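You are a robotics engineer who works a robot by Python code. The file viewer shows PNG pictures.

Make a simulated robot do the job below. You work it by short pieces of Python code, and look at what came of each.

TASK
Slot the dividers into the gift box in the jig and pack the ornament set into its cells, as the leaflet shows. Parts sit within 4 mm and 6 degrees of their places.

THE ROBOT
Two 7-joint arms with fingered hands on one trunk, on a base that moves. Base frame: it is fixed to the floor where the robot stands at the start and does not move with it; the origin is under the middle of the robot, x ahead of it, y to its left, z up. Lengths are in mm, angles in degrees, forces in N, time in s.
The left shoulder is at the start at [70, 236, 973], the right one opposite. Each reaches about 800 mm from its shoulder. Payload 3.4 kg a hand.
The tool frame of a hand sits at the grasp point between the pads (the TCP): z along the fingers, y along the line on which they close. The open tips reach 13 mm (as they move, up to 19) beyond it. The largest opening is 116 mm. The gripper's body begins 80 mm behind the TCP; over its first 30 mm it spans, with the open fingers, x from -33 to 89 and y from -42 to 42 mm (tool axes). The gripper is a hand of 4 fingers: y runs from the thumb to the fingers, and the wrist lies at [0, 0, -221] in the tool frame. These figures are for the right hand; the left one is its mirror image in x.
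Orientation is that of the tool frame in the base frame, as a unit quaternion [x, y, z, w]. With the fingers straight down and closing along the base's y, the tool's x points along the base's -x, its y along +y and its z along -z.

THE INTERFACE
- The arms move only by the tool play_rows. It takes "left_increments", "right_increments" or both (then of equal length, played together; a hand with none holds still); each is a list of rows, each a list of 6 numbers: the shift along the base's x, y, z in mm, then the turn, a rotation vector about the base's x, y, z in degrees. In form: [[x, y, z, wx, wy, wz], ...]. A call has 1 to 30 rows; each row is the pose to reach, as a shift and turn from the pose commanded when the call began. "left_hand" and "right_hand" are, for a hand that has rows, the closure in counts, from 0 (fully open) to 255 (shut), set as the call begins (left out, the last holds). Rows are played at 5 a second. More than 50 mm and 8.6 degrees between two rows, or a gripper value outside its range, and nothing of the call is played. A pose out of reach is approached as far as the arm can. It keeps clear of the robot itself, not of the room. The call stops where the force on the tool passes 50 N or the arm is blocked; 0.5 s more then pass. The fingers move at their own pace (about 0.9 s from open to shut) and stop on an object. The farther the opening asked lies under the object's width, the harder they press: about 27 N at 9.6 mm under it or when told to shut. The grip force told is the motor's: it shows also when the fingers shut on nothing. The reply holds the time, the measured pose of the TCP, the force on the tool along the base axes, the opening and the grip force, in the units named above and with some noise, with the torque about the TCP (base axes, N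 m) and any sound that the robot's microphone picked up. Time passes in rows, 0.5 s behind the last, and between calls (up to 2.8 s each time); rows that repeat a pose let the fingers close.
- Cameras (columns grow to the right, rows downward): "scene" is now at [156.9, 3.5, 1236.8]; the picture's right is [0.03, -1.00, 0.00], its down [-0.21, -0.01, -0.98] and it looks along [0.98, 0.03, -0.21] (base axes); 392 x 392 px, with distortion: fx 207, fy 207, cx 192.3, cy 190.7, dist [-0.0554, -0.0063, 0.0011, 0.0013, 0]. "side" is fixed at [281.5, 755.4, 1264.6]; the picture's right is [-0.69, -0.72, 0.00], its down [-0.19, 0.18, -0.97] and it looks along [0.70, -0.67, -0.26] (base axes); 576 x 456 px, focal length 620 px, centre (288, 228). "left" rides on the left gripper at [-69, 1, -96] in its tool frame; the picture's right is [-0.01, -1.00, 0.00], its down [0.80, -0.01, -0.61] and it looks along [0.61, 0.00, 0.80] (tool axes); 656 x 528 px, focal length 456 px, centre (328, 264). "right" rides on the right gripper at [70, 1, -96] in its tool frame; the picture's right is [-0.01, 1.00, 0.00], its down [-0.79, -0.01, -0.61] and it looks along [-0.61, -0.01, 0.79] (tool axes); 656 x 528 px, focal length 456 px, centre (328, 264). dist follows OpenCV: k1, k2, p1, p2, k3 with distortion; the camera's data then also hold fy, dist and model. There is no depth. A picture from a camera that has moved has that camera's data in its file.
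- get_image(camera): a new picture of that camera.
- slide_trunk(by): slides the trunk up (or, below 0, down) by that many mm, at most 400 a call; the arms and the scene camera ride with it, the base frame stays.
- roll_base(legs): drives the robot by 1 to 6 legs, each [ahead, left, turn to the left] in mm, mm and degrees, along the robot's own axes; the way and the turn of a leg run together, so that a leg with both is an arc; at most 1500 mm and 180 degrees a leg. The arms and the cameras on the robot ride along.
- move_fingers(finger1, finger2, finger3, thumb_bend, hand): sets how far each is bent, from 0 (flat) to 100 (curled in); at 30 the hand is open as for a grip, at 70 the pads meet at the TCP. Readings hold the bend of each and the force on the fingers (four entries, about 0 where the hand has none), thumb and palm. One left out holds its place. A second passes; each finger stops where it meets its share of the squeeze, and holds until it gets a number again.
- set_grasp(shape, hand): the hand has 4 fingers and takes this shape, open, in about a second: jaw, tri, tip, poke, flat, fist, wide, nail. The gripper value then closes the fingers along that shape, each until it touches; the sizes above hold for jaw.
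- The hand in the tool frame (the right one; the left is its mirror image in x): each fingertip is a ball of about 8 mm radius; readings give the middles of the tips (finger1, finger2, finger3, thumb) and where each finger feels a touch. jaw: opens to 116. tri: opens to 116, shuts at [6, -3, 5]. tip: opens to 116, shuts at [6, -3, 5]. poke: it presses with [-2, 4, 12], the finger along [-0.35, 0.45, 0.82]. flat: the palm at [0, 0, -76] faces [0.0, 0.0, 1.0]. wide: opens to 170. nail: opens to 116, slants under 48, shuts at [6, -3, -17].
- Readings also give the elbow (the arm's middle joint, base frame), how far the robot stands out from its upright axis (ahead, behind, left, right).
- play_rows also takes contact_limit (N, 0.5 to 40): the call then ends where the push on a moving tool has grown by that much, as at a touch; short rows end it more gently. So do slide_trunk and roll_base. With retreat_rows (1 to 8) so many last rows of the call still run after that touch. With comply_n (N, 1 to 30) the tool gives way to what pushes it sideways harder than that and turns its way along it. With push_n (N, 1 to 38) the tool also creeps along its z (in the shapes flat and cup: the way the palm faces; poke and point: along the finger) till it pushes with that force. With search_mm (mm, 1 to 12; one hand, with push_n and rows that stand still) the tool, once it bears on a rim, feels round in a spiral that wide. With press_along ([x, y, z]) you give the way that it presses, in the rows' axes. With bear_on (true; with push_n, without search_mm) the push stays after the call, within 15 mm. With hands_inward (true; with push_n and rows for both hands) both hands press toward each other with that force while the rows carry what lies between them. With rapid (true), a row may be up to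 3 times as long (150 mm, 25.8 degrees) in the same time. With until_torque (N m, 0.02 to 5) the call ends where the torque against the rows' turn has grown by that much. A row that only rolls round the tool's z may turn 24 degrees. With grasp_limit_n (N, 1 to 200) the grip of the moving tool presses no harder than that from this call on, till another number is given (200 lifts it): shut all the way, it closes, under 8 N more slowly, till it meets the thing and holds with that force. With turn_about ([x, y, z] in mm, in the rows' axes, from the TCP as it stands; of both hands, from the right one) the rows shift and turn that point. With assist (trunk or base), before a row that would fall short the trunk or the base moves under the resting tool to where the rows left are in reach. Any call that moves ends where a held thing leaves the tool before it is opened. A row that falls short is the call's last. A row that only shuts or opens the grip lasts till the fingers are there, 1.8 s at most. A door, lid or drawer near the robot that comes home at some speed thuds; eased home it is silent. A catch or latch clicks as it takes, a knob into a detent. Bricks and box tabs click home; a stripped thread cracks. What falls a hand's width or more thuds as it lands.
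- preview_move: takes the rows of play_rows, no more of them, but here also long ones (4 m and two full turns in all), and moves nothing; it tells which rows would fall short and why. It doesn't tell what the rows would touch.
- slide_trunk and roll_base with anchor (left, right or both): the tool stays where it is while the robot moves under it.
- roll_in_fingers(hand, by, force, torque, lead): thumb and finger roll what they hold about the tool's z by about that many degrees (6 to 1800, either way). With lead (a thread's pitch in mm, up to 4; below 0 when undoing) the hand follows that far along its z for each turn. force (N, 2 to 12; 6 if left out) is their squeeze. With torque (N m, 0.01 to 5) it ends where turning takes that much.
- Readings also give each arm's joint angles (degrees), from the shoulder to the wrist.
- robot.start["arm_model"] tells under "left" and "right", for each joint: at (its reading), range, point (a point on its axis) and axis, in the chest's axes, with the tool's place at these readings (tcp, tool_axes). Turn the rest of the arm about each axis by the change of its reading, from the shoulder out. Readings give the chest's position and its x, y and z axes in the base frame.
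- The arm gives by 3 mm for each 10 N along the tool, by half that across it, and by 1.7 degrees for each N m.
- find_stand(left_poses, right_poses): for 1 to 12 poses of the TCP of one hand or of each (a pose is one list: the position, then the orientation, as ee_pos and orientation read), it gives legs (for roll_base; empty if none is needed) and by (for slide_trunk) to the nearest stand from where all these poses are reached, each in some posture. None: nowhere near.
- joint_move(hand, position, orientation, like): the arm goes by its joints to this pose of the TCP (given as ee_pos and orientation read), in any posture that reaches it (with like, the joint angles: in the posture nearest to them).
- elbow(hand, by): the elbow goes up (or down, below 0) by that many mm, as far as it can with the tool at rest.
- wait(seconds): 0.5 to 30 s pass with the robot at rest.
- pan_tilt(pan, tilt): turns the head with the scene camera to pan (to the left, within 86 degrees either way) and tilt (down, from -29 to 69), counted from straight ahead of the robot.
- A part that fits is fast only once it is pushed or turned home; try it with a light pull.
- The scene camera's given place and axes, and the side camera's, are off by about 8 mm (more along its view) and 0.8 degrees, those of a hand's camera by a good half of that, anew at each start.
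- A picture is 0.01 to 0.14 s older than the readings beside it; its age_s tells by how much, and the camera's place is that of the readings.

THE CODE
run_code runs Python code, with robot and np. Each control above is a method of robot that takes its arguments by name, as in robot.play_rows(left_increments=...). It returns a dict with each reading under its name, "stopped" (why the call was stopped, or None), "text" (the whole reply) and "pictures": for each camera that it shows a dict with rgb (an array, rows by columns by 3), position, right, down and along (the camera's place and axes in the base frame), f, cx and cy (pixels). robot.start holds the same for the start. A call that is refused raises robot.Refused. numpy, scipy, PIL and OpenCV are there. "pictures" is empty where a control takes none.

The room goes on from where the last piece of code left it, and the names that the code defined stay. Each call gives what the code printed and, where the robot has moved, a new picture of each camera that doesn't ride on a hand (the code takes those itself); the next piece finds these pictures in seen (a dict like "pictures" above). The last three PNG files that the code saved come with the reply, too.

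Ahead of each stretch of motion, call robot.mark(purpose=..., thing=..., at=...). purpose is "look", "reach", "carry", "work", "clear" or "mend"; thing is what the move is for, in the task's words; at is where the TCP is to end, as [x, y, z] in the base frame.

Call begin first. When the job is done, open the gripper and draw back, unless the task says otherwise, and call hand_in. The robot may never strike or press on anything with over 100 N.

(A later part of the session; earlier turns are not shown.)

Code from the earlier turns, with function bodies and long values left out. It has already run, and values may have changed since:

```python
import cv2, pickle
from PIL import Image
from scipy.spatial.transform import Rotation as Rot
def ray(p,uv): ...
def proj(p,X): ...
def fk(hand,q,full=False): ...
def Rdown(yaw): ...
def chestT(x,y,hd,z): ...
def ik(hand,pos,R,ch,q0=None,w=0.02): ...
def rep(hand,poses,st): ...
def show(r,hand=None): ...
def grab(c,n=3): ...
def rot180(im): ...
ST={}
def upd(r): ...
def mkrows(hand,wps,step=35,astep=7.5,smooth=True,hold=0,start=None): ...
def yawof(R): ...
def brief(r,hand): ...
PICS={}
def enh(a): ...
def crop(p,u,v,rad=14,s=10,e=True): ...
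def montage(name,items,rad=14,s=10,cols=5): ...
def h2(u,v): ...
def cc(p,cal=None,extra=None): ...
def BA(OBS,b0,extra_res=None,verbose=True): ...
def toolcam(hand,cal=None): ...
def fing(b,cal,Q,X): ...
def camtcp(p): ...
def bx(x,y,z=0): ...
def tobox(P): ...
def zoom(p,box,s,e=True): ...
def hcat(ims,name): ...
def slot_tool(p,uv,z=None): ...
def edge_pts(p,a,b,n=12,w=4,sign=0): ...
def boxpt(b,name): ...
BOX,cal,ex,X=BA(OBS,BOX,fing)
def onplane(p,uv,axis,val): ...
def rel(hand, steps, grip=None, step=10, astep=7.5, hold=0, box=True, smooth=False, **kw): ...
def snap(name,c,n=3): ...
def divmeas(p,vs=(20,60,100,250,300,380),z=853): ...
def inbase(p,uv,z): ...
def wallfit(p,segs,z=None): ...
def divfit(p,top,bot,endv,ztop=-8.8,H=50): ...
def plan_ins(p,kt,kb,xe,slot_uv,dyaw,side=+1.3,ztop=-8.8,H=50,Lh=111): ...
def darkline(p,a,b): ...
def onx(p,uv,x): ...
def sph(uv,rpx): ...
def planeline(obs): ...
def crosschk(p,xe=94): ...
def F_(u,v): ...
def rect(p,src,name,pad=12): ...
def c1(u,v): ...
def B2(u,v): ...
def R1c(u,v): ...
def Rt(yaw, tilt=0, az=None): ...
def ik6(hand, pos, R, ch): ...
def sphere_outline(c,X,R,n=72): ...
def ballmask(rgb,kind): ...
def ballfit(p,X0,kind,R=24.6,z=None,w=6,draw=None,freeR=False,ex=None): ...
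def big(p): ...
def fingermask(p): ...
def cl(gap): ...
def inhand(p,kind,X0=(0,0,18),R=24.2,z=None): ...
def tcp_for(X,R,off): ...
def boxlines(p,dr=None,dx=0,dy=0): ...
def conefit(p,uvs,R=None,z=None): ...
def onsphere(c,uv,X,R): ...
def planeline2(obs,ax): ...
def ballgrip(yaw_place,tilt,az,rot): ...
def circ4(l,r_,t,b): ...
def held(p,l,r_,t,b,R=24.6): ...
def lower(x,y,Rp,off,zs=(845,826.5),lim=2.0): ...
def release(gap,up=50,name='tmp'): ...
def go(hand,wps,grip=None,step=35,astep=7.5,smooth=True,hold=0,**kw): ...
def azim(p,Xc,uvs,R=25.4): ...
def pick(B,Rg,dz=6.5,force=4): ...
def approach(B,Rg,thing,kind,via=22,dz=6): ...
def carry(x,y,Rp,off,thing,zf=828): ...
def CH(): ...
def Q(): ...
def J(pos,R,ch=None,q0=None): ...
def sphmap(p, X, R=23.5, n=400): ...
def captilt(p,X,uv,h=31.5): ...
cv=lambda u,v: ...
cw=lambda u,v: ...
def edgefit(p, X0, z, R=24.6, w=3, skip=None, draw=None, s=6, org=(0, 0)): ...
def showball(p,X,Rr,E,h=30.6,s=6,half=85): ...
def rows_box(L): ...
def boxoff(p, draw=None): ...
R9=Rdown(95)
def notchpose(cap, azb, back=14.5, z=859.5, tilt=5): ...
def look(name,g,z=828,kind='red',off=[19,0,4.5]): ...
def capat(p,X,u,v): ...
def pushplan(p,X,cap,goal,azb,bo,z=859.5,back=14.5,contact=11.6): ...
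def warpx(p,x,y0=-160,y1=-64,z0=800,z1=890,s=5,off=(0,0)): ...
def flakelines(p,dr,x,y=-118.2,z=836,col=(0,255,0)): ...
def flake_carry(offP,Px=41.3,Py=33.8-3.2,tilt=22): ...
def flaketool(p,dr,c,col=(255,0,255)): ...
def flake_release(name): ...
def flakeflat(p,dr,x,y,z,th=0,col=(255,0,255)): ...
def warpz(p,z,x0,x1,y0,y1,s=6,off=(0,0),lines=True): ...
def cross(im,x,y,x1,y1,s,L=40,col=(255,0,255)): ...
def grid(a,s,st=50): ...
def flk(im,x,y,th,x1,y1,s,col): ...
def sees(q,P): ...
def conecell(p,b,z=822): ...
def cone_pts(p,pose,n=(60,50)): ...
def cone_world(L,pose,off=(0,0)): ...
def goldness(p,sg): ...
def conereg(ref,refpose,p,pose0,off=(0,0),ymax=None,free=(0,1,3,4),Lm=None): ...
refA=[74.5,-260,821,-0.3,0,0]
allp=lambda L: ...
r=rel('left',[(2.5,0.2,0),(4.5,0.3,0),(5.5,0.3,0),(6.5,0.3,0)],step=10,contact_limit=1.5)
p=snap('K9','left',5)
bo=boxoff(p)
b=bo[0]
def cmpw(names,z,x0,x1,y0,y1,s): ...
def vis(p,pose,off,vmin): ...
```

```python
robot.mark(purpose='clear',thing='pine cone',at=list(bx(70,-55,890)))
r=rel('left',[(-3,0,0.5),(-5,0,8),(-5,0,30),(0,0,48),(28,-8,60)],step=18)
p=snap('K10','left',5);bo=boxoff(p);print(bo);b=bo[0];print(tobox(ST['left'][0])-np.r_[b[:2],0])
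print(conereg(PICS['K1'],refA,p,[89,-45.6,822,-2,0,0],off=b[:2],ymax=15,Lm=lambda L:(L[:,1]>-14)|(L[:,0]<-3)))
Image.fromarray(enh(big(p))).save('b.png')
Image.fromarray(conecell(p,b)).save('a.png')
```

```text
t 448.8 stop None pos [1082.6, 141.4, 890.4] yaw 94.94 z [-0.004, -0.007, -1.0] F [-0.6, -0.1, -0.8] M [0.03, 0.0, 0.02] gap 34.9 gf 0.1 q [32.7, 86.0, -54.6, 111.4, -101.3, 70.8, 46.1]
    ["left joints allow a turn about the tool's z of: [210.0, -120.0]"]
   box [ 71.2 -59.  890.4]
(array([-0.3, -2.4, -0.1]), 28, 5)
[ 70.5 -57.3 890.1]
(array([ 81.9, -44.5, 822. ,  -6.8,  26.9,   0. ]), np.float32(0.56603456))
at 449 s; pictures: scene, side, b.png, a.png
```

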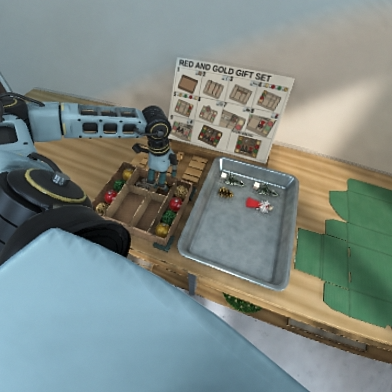

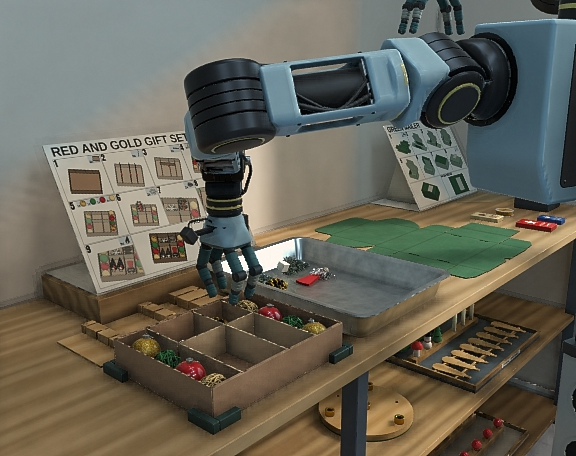

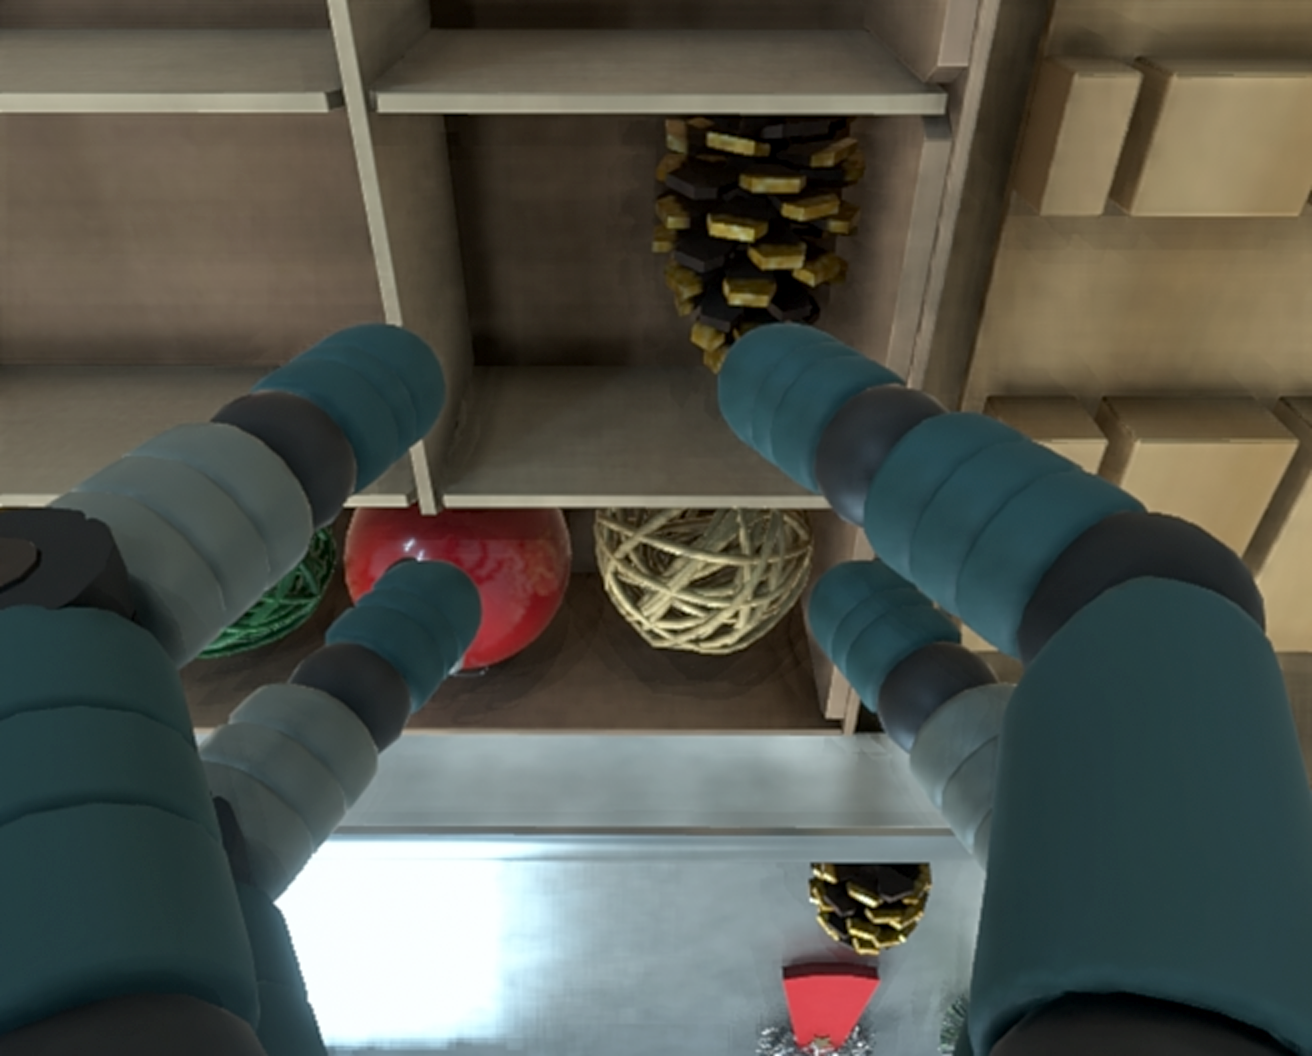

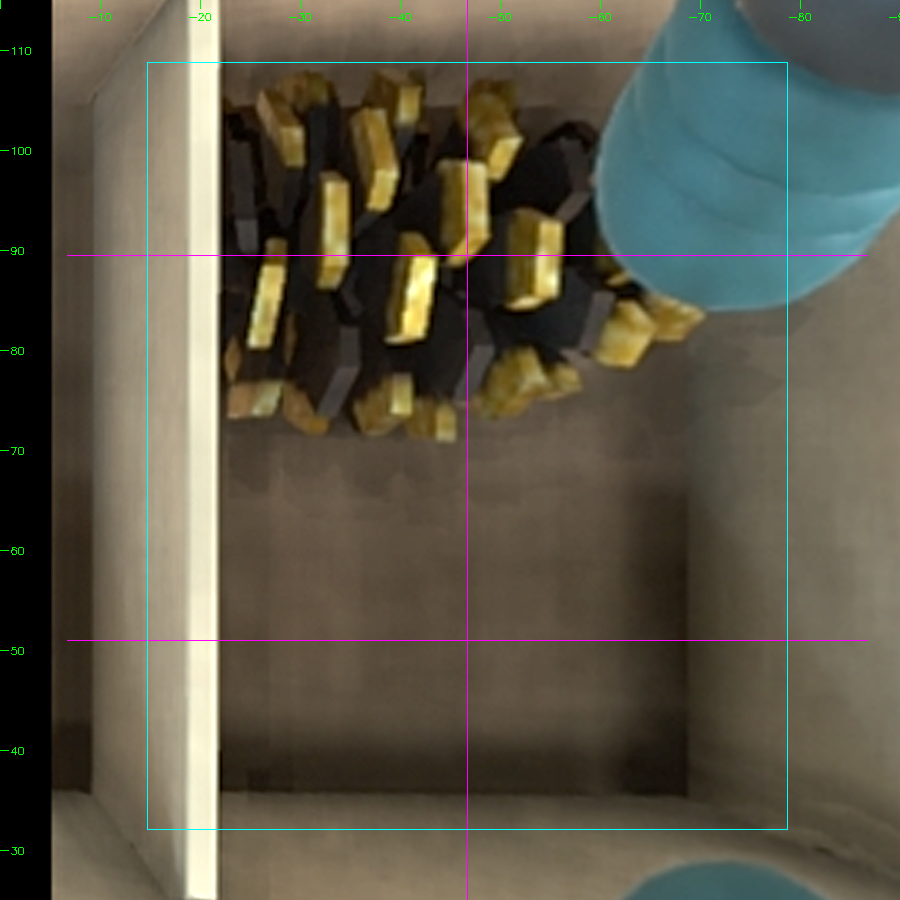

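```python
a=np.radians(27);nb=Rot.from_euler('z',BOX[2],degrees=True).apply([np.cos(a),0,-np.sin(a)]);P0=bx(304,0,853)
def onleaf(p,uv):
    c=cc(p);d=ray(c,uv);d=d[1] if isinstance(d,tuple) else d
    t=((P0-c['position'])@nb)/(d@nb);return c['position']+t*d
PA=onleaf(PICS['R1b'],(430,222));print(tobox(PA))
def sees2(q,P):
    c=cc(q)
    if (P-c['position'])@c['along']<30:return None
    uv=proj(c,np.array([P]))[0]
    if 0<uv[0]<656 and 0<uv[1]<528:return round(float(np.linalg.norm(P-c['position']))),np.round(uv).tolist()
print(sorted([(sees2(q,PA),k) for k,q in PICS.items() if q['rgb'].shape[1]==656 and sees2(q,PA)]))
```

```text
[ 325.2 -282.9  894.7]
[((536, [430.0, 222.0]), 'R1'), ((536, [430.0, 222.0]), 'R1b')]
at 449 s; pictures: none, as the robot has not moved
```

```python
az=-15;el=35;D=215
dirb=np.array([np.cos(np.radians(el))*np.cos(np.radians(az)),np.cos(np.radians(el))*np.sin(np.radians(az)),-np.sin(np.radians(el))])
Cb=np.array([325,-283,895])-D*dirb
Rl=Rt(185+az,17.4,BOX[2]+az+180);Tl=bx(*Cb)-Rl.apply([-69,1,-96]);print(tobox(Tl),Rl.apply([.61,0,.8]),J(Tl,Rl))
for tip in[(19,66,13),(19,-66,13)]:print('gap to leaflet',(P0-(Tl+Rl.apply(tip)))@nb)
robot.mark(purpose='look',thing='leaflet',at=list(Tl))
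r=go('left',[(bx(110,-130,925),Rt(118,6,BOX[2]+150),35),(Tl,Rl,30)],grip=0,astep=8.4)
p=snap('LF','left',10);Image.fromarray(big(p)).save('a.png')
```

```text
[ 246.5 -261.   947.3] [ 0.8 -0.1 -0.6] (array([  58.,   41.,  -56.,   78., -125.,   81.,  124.]), np.float64(0.0))
gap to leaflet 87.3454005030266
gap to leaflet 56.85401664075679
t 451.5 stop None pos [1272.9, -42.6, 947.3] yaw 169.91 z [0.286, -0.051, -0.957] F [0.5, 0.2, 0.4] M [-0.01, 0.0, -0.03] gap 115.6 gf 0.1 q [56.4, 40.2, -52.8, 79.2, -126.9, 83.6, 123.6]
    ["left joints allow a turn about the tool's z of: [300.0, -70.0]"]
at 451 s; pictures: scene, side, a.png
```

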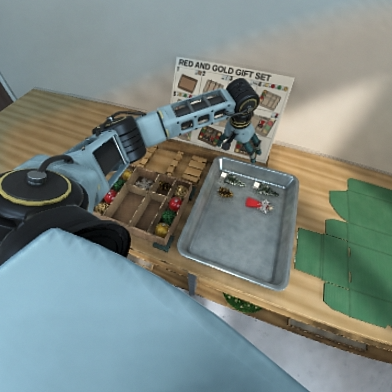

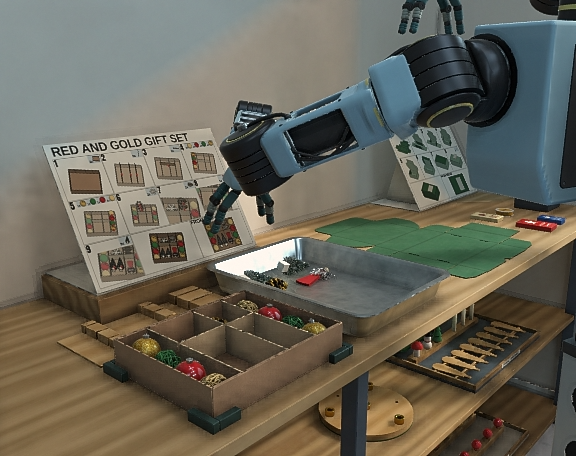

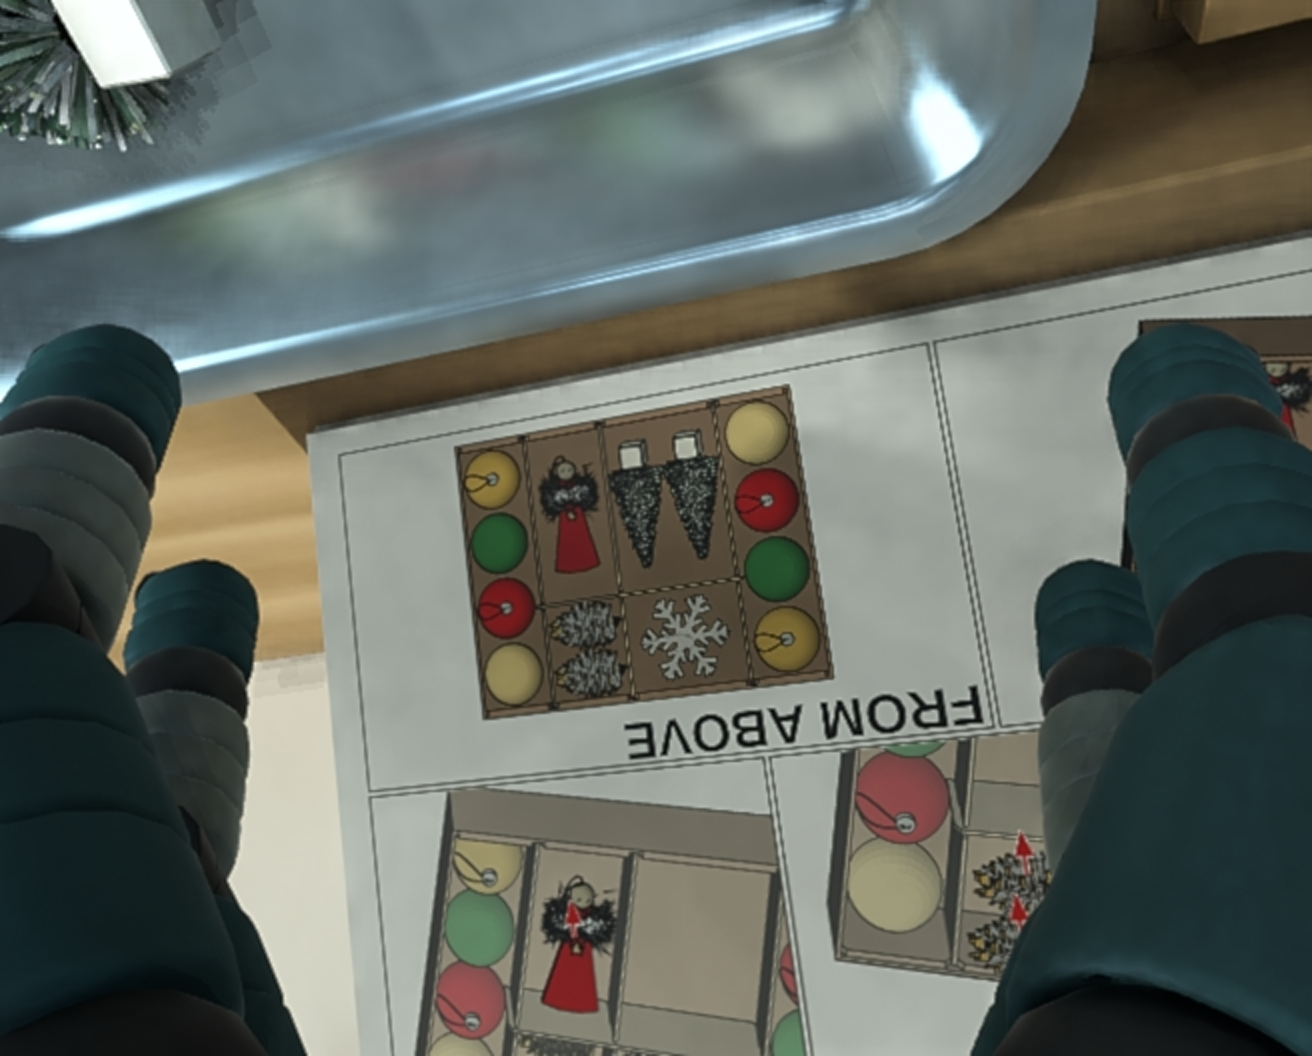

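```python
src=(np.float32([[833,678],[484,718.5],[456,447],[790,385]])-0.5)/2
def leafrect(hx,hy,s=5,ox=0.3):
    dst=np.float32([[(150-hy)*s,(122-hx-ox)*s],[(150+hy)*s,(122-hx-ox)*s],[(150+hy)*s,(122+hx-ox)*s],[(150-hy)*s,(122+hx-ox)*s]])
    Hm=cv2.getPerspectiveTransform(src,dst);im=enh(cv2.warpPerspective(PICS['LF']['rgb'],Hm,(300*s,244*s),flags=cv2.INTER_LANCZOS4))
    return im
s=5;im=leafrect(114.8,142.5);im0=im.copy()
for y in(81,-13.4,-80):cv2.line(im,(int((150-y)*s),0),(int((150-y)*s),60),(0,255,255),1);cv2.line(im,(int((150-y)*s),1160),(int((150-y)*s),1220),(0,255,255),1)
cv2.line(im,(300,int((122-30.8)*s)),(380,int((122-30.8)*s)),(0,255,255),1)
for x in range(-110,111,10):v=int((122-x)*s);cv2.line(im,(0,v),(12,v),(0,0,255),1);cv2.putText(im,str(x),(12,v+4),0,.35,(0,0,255))
for y in range(-140,141,10):u=int((150-y)*s);cv2.line(im,(u,0),(u,10),(0,0,255),1);cv2.putText(im,str(y),(u-12,22),0,.35,(0,0,255))
for x in(-80.5,-26.5,27.5,81.5):
    for y in(111.3,-111.3):cv2.circle(im,(int((150-y)*s),int((122-x)*s)),int(24*s),(255,0,255),1)
flk(im,70.3,33.8,0,122,150,s,(255,0,255))
Image.fromarray(im).save('a.png')
```

```text
at 451 s; pictures: a.png
```

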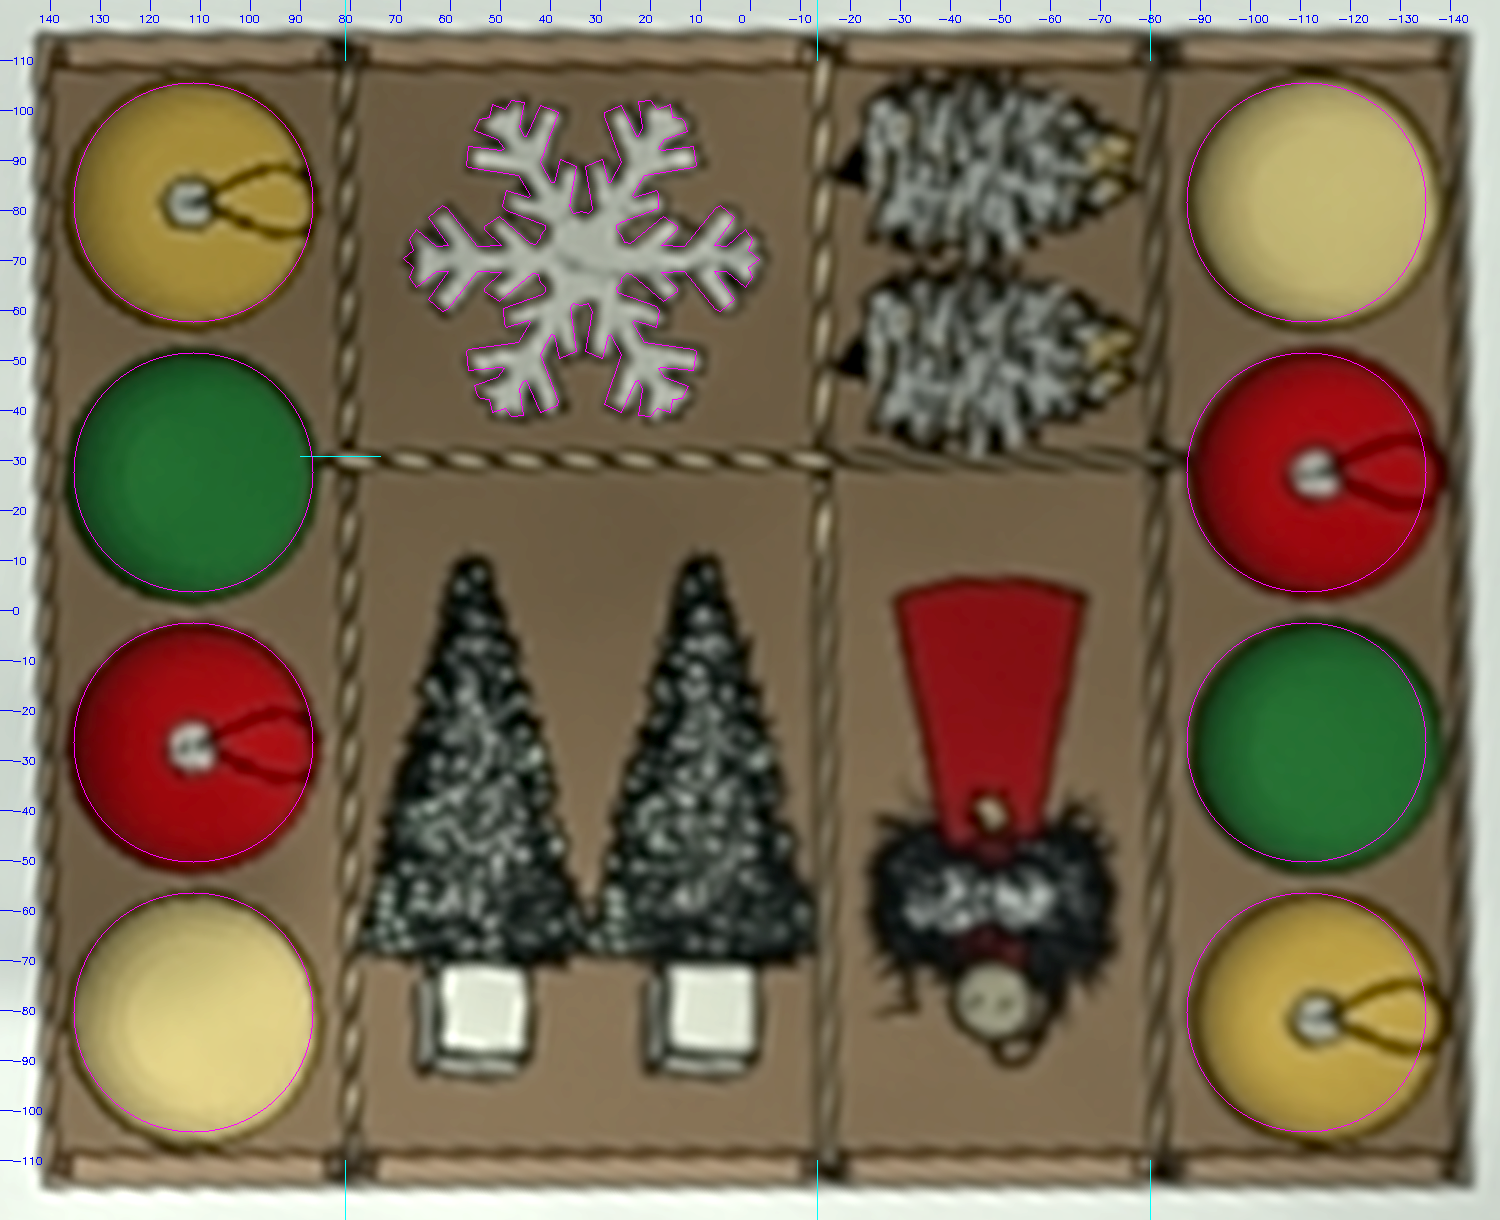

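```python
robot.mark(purpose='reach',thing='pine cone',at=list(bx(140,-259,827)))
r=go('left',[(bx(170,-260,920),Rt(118,5,BOX[2]+170),30),(bx(140,-259,880),R9,22)],grip=cl(48),astep=8.4)
p=snap('K11','left',5);print(tobox(ST['left'][0]))
Image.fromarray(enh(big(p))).save('b.png')
Image.fromarray(enh(warpz(p,821,105,240,-345,-210,s=8))).save('a.png')
```

```text
t 454.2 stop None pos [1168.8, -49.8, 879.4] yaw 94.94 z [0.003, -0.003, -1.0] F [-0.4, -0.4, 0.0] M [0.01, 0.02, -0.04] gap 47.8 gf 0.1 q [54.0, 44.0, -64.2, 86.5, -115.1, 87.3, 57.3]
    ["left joints allow a turn about the tool's z of: [230.0, -120.0]"]
[ 140.8 -257.6  878.6]
at 454 s; pictures: scene, side, b.png, a.png
```

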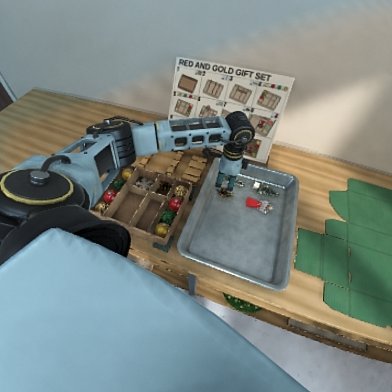

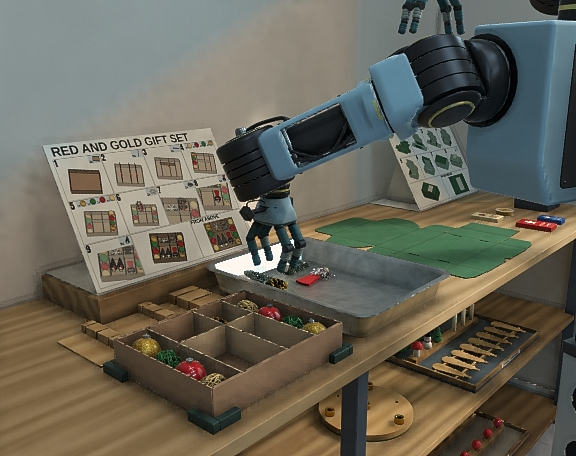

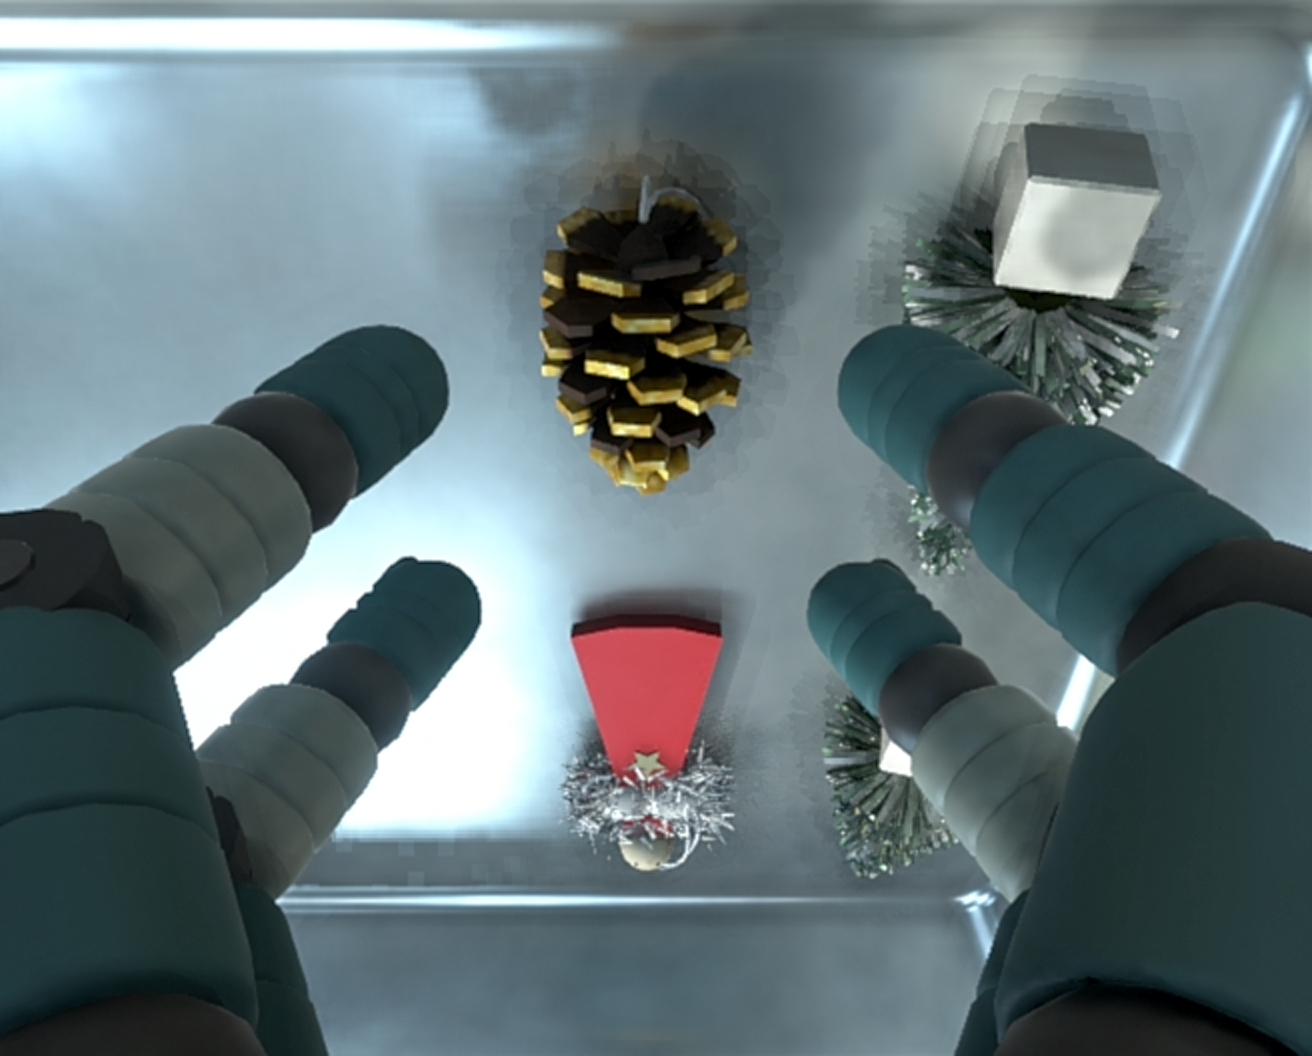

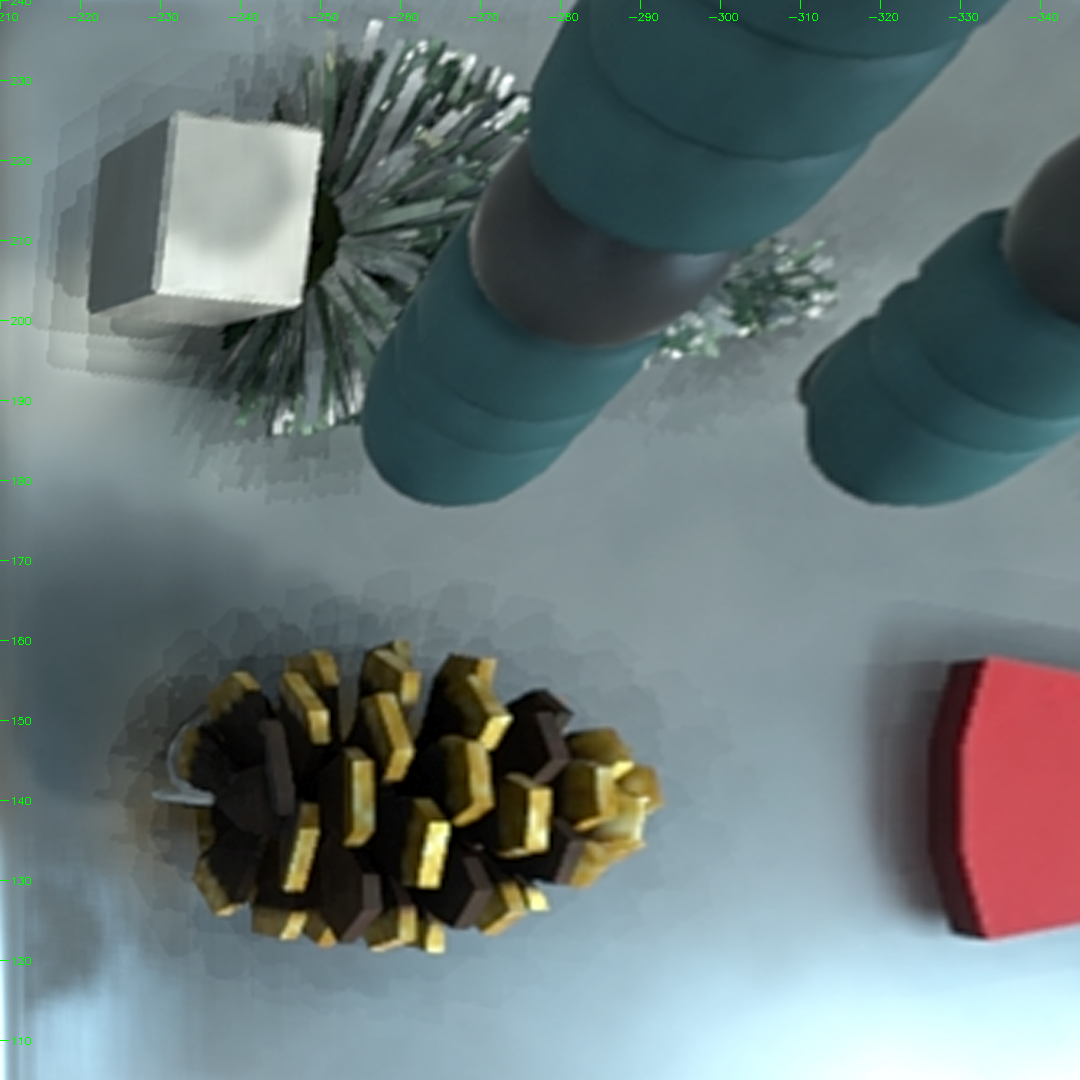

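```python
ps,sc=conereg(PICS['K1'],refA,p,[140.6,-264.6,821,0,0,0],Lm=allp);print(ps,sc)
h=tobox(ST['left'][0]);d=np.array([ps[0]-h[0],ps[1]+2.9-h[1],827-h[2]]);print(d)
r=rel('left',[(d[0],d[1],-20),(d[0],d[1],-40),tuple(d)],step=12,contact_limit=3)
p=snap('K12','left',5);print(tobox(ST['left'][0]))
ps,sc=conereg(PICS['K2'],[74.5,-259.5,821,0,0,0],p,ps,Lm=allp);print(ps,sc)
Image.fromarray(enh(big(p))).save('b.png')
```

```text
[ 140.4 -264.4  821.    -0.2   -0.     0. ] 0.9708617
[ -0.4  -3.9 -51.6]
t 456.9 stop None pos [1169.5, -52.1, 826.3] yaw 94.94 z [0.003, -0.003, -1.0] F [0.0, 0.1, 0.4] M [-0.01, 0.01, 0.0] gap 47.8 gf 0.1 q [50.6, 40.7, -66.4, 80.1, -117.9, 81.0, 55.6]
    ["left joints allow a turn about the tool's z of: [230.0, -120.0]"]
   box [ 140.8 -259.4  826.3]
[ 140.9 -260.4  826.7]
[ 141.1 -264.4  821.    -0.1   -0.     0. ] 0.97317904
at 457 s; pictures: scene, side, b.png
```

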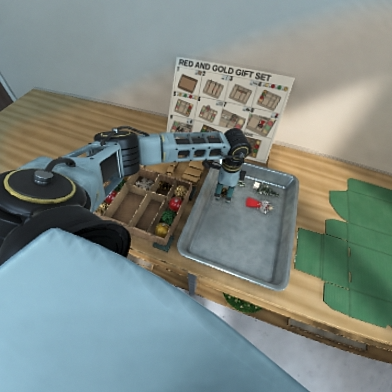

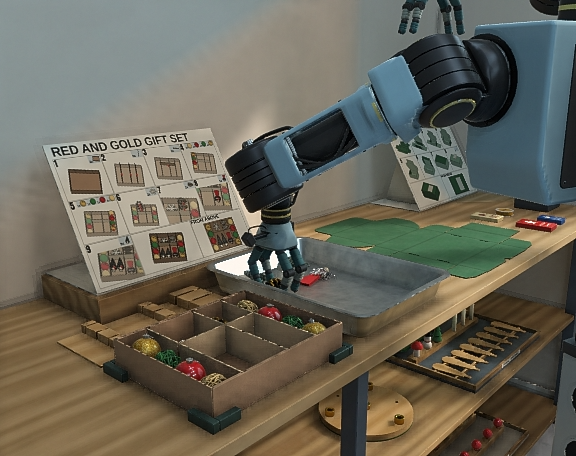

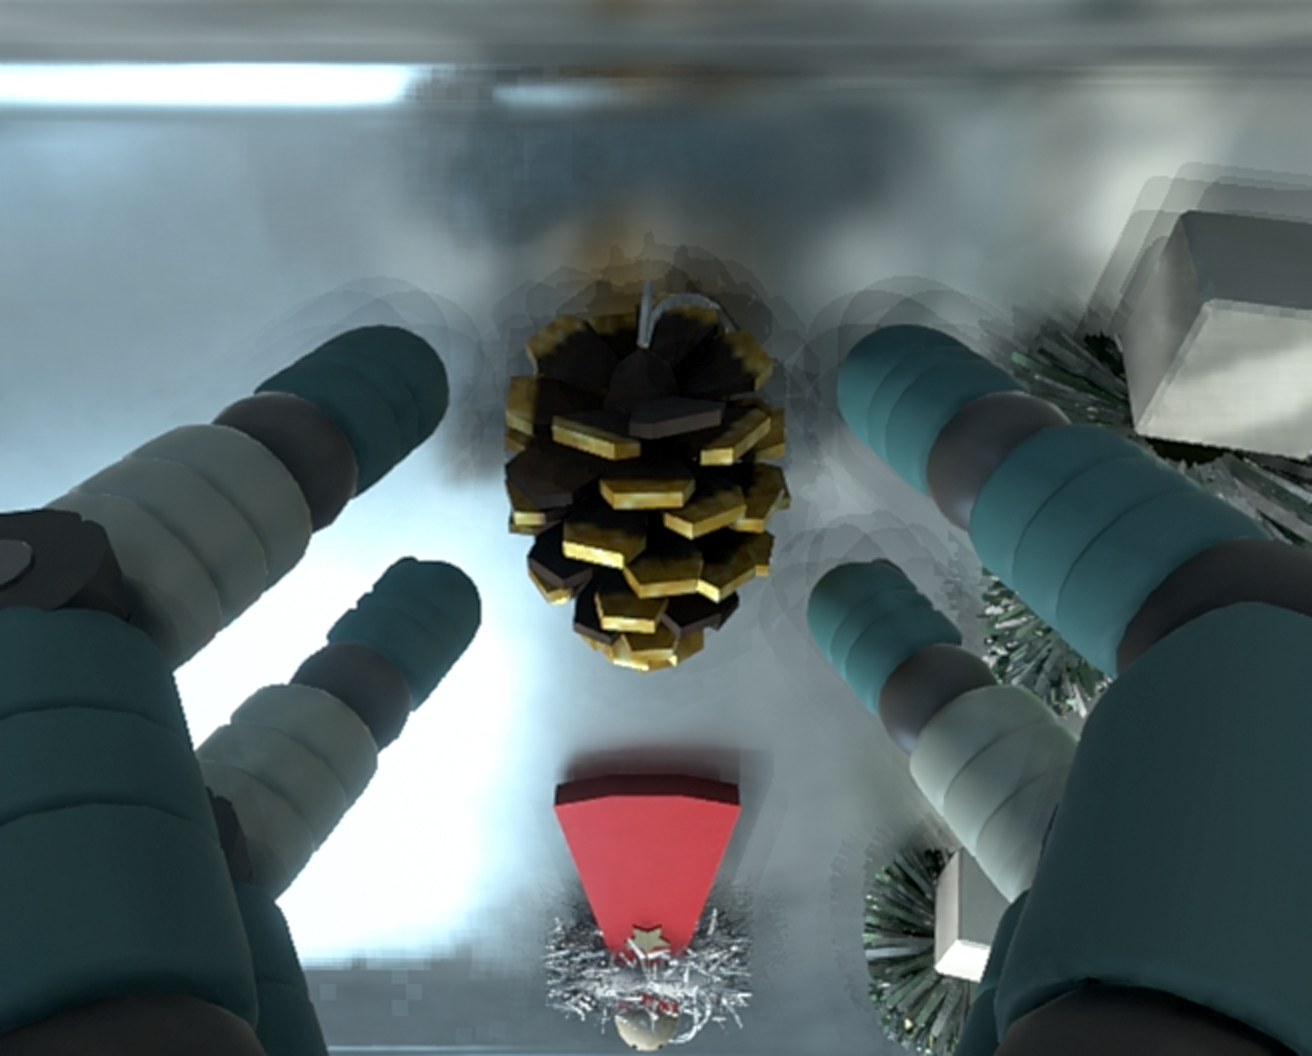

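```python
r=upd(robot.play_rows(left_increments=rows_box([(0.2,-1.0,0)]*7),left_hand=255,grasp_limit_n=4));brief(r,'left');print(r['left_finger forces'],r['left_fingertips'],r.get('left_touch'))
p=snap('K13','left',5);print(tobox(ST['left'][0]))
ps,sc=conereg(PICS['K2'],[74.5,-259.5,821,0,0,0],p,ps,Lm=lambda L:(np.abs(L[:,0])<12),free=(0,1,3,4,5));print(ps,sc)
t,Re=ST['left'];offK=Re.inv().apply(bx(*ps[:3])-t);print(offK)
Image.fromarray(enh(big(p))).save('b.png')
```

```text
t 458.5 stop None pos [1170.4, -53.7, 828.0] yaw 95.11 z [0.003, -0.003, -1.0] F [-0.6, 0.0, -0.7] M [-0.01, -0.03, -0.01] gap 22.6 gf 3.5 q [50.8, 40.2, -66.4, 79.6, -118.0, 81.0, 55.5]
    ["left joints allow a turn about the tool's z of: [230.0, -120.0]"]
[2.7, 1.9, 1.5, 0.0, 2.8, 0.0] [[-19.6, 20.9, 5.6], [19.0, 16.6, 4.3], [19.4, -19.0, 5.3], [-19.8, -20.2, 4.5]] [[-16.8, 13.9, 5.4], [15.2, 13.0, 3.7], [16.0, -12.9, 4.6], [-16.6, -13.3, 4.8]]
[ 141.1 -261.5  828. ]
[ 141.9 -267.   821.     4.2    0.8   -1.5] 0.9679722
[ 5.4 -0.8  7.1]
at 458 s; pictures: scene, side, b.png
```

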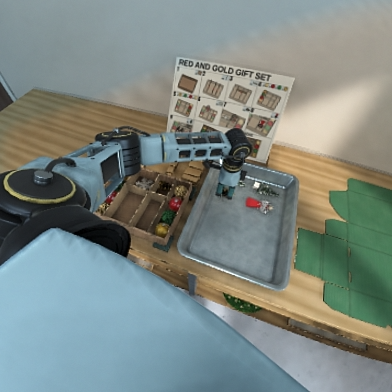

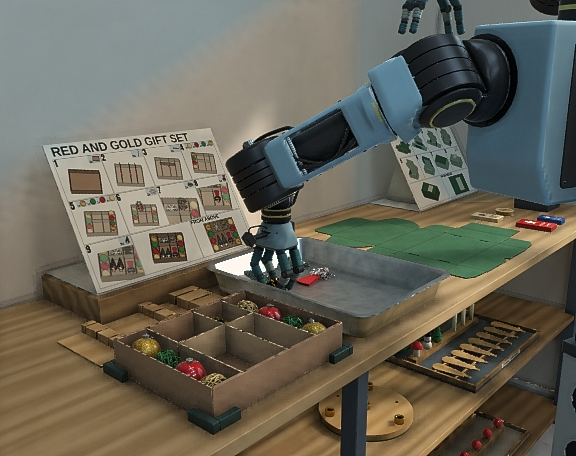

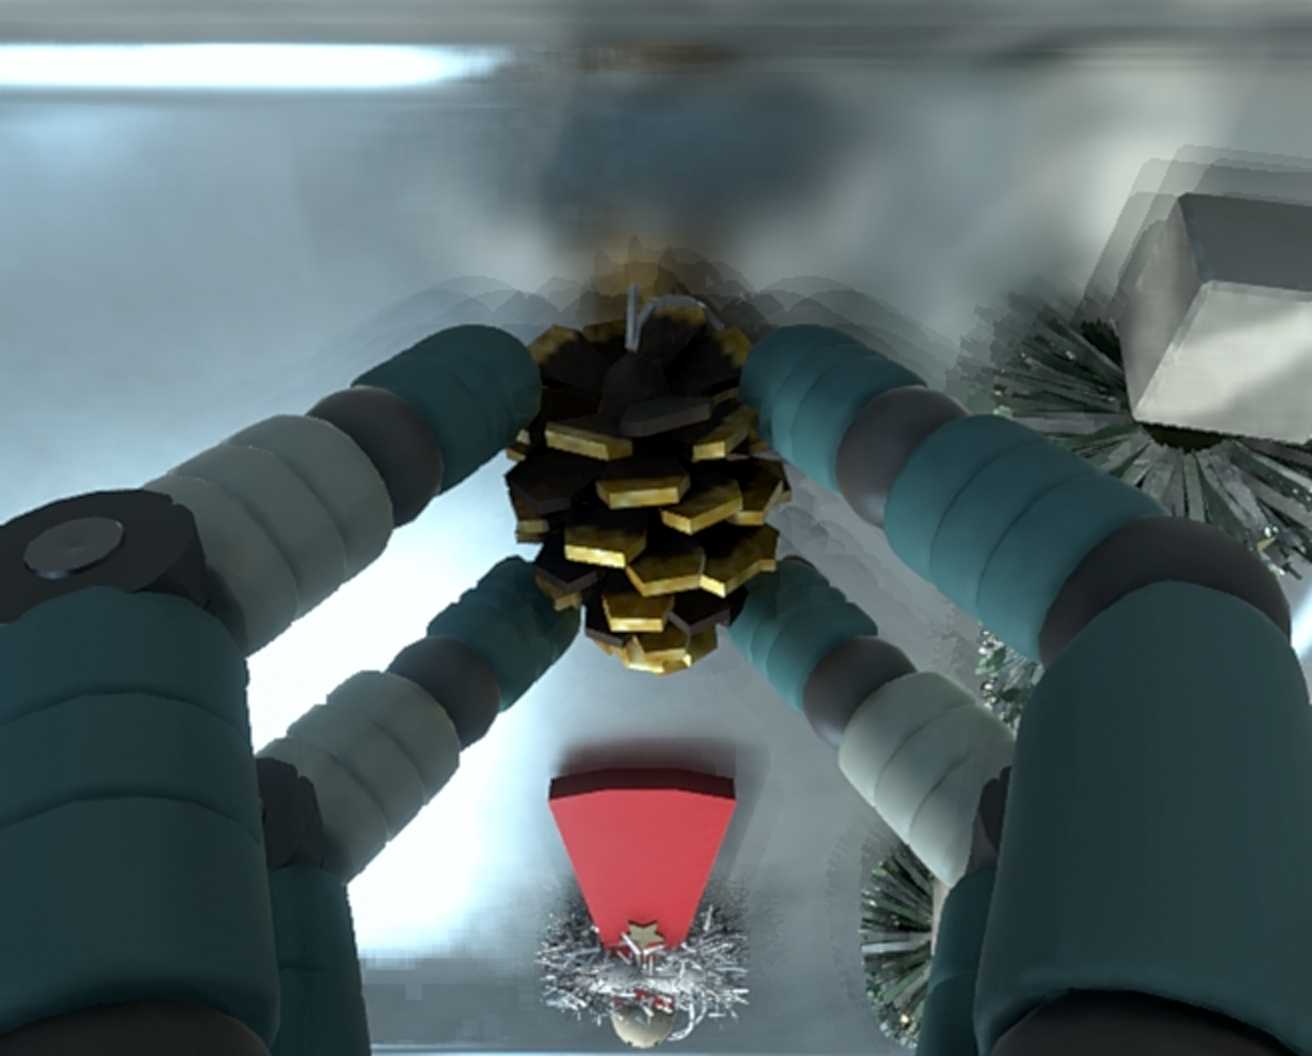

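```python
Rk=Rdown(95-4.2)
T=tcp_for(bx(50.9,-47.2-3.0,876),Rk,offK)
robot.mark(purpose='carry',thing='pine cone',at=list(T-[0,0,13]))
p0,R0=ST['left']
r=go('left',[(p0+[0,0,10],R0,8),(p0+[0,0,45],R0,18),(bx(130,-235,901),R9,28),(bx(62,-90,903),Rk,36),(T+[0,0,8],Rk,20),(T,Rk,10)])
print(r['left_finger forces'],r['left_fingertips'],r.get('left_touch'))
p=snap('K14','left',5);bo=boxoff(p);print(bo);b=bo[0];t,Re=ST['left'];C=tobox(t+Re.apply(offK))-np.r_[b[:2],0];print(C)
ps,sc=conereg(PICS['K2'],[74.5,-259.5,821,0,0,0],p,[*C,0,0,0],off=b[:2],Lm=lambda L:(np.abs(L[:,0])<12),free=(0,1,2,3,4,5));print(ps,sc)
Image.fromarray(enh(big(p))).save('b.png')
Image.fromarray(conecell(p,b,ps[2])).save('a.png')
```

```text
t 461.7 stop None pos [1061.2, 155.0, 884.2] yaw 90.81 z [-0.001, 0.001, -1.0] F [-0.7, -0.6, 0.2] M [0.01, -0.03, -0.02] gap 23.7 gf 2.9 q [36.5, 90.9, -62.5, 115.0, -101.0, 66.3, 42.5]
    ["left joints allow a turn about the tool's z of: [210.0, -130.0]"]
[2.9, 2.0, 1.8, 0.0, 3.0, 0.1] [[-19.6, 20.9, 5.6], [19.0, 16.6, 4.3], [18.5, -19.1, 3.4], [-19.0, -19.1, 3.8]] [[-16.4, 15.2, 4.5], [15.0, 12.3, 4.4], [16.3, -13.3, 4.5], [-15.4, -13.6, 4.3]]
(array([ 0. , -2.3, -0.1]), 31, 7)
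[ 51.6 -47.8 877.5]
[ 54.6 -53.3 872.3   4.6  -8.8  -5.3] 0.4643398
at 462 s; pictures: scene, side, b.png, a.png
```

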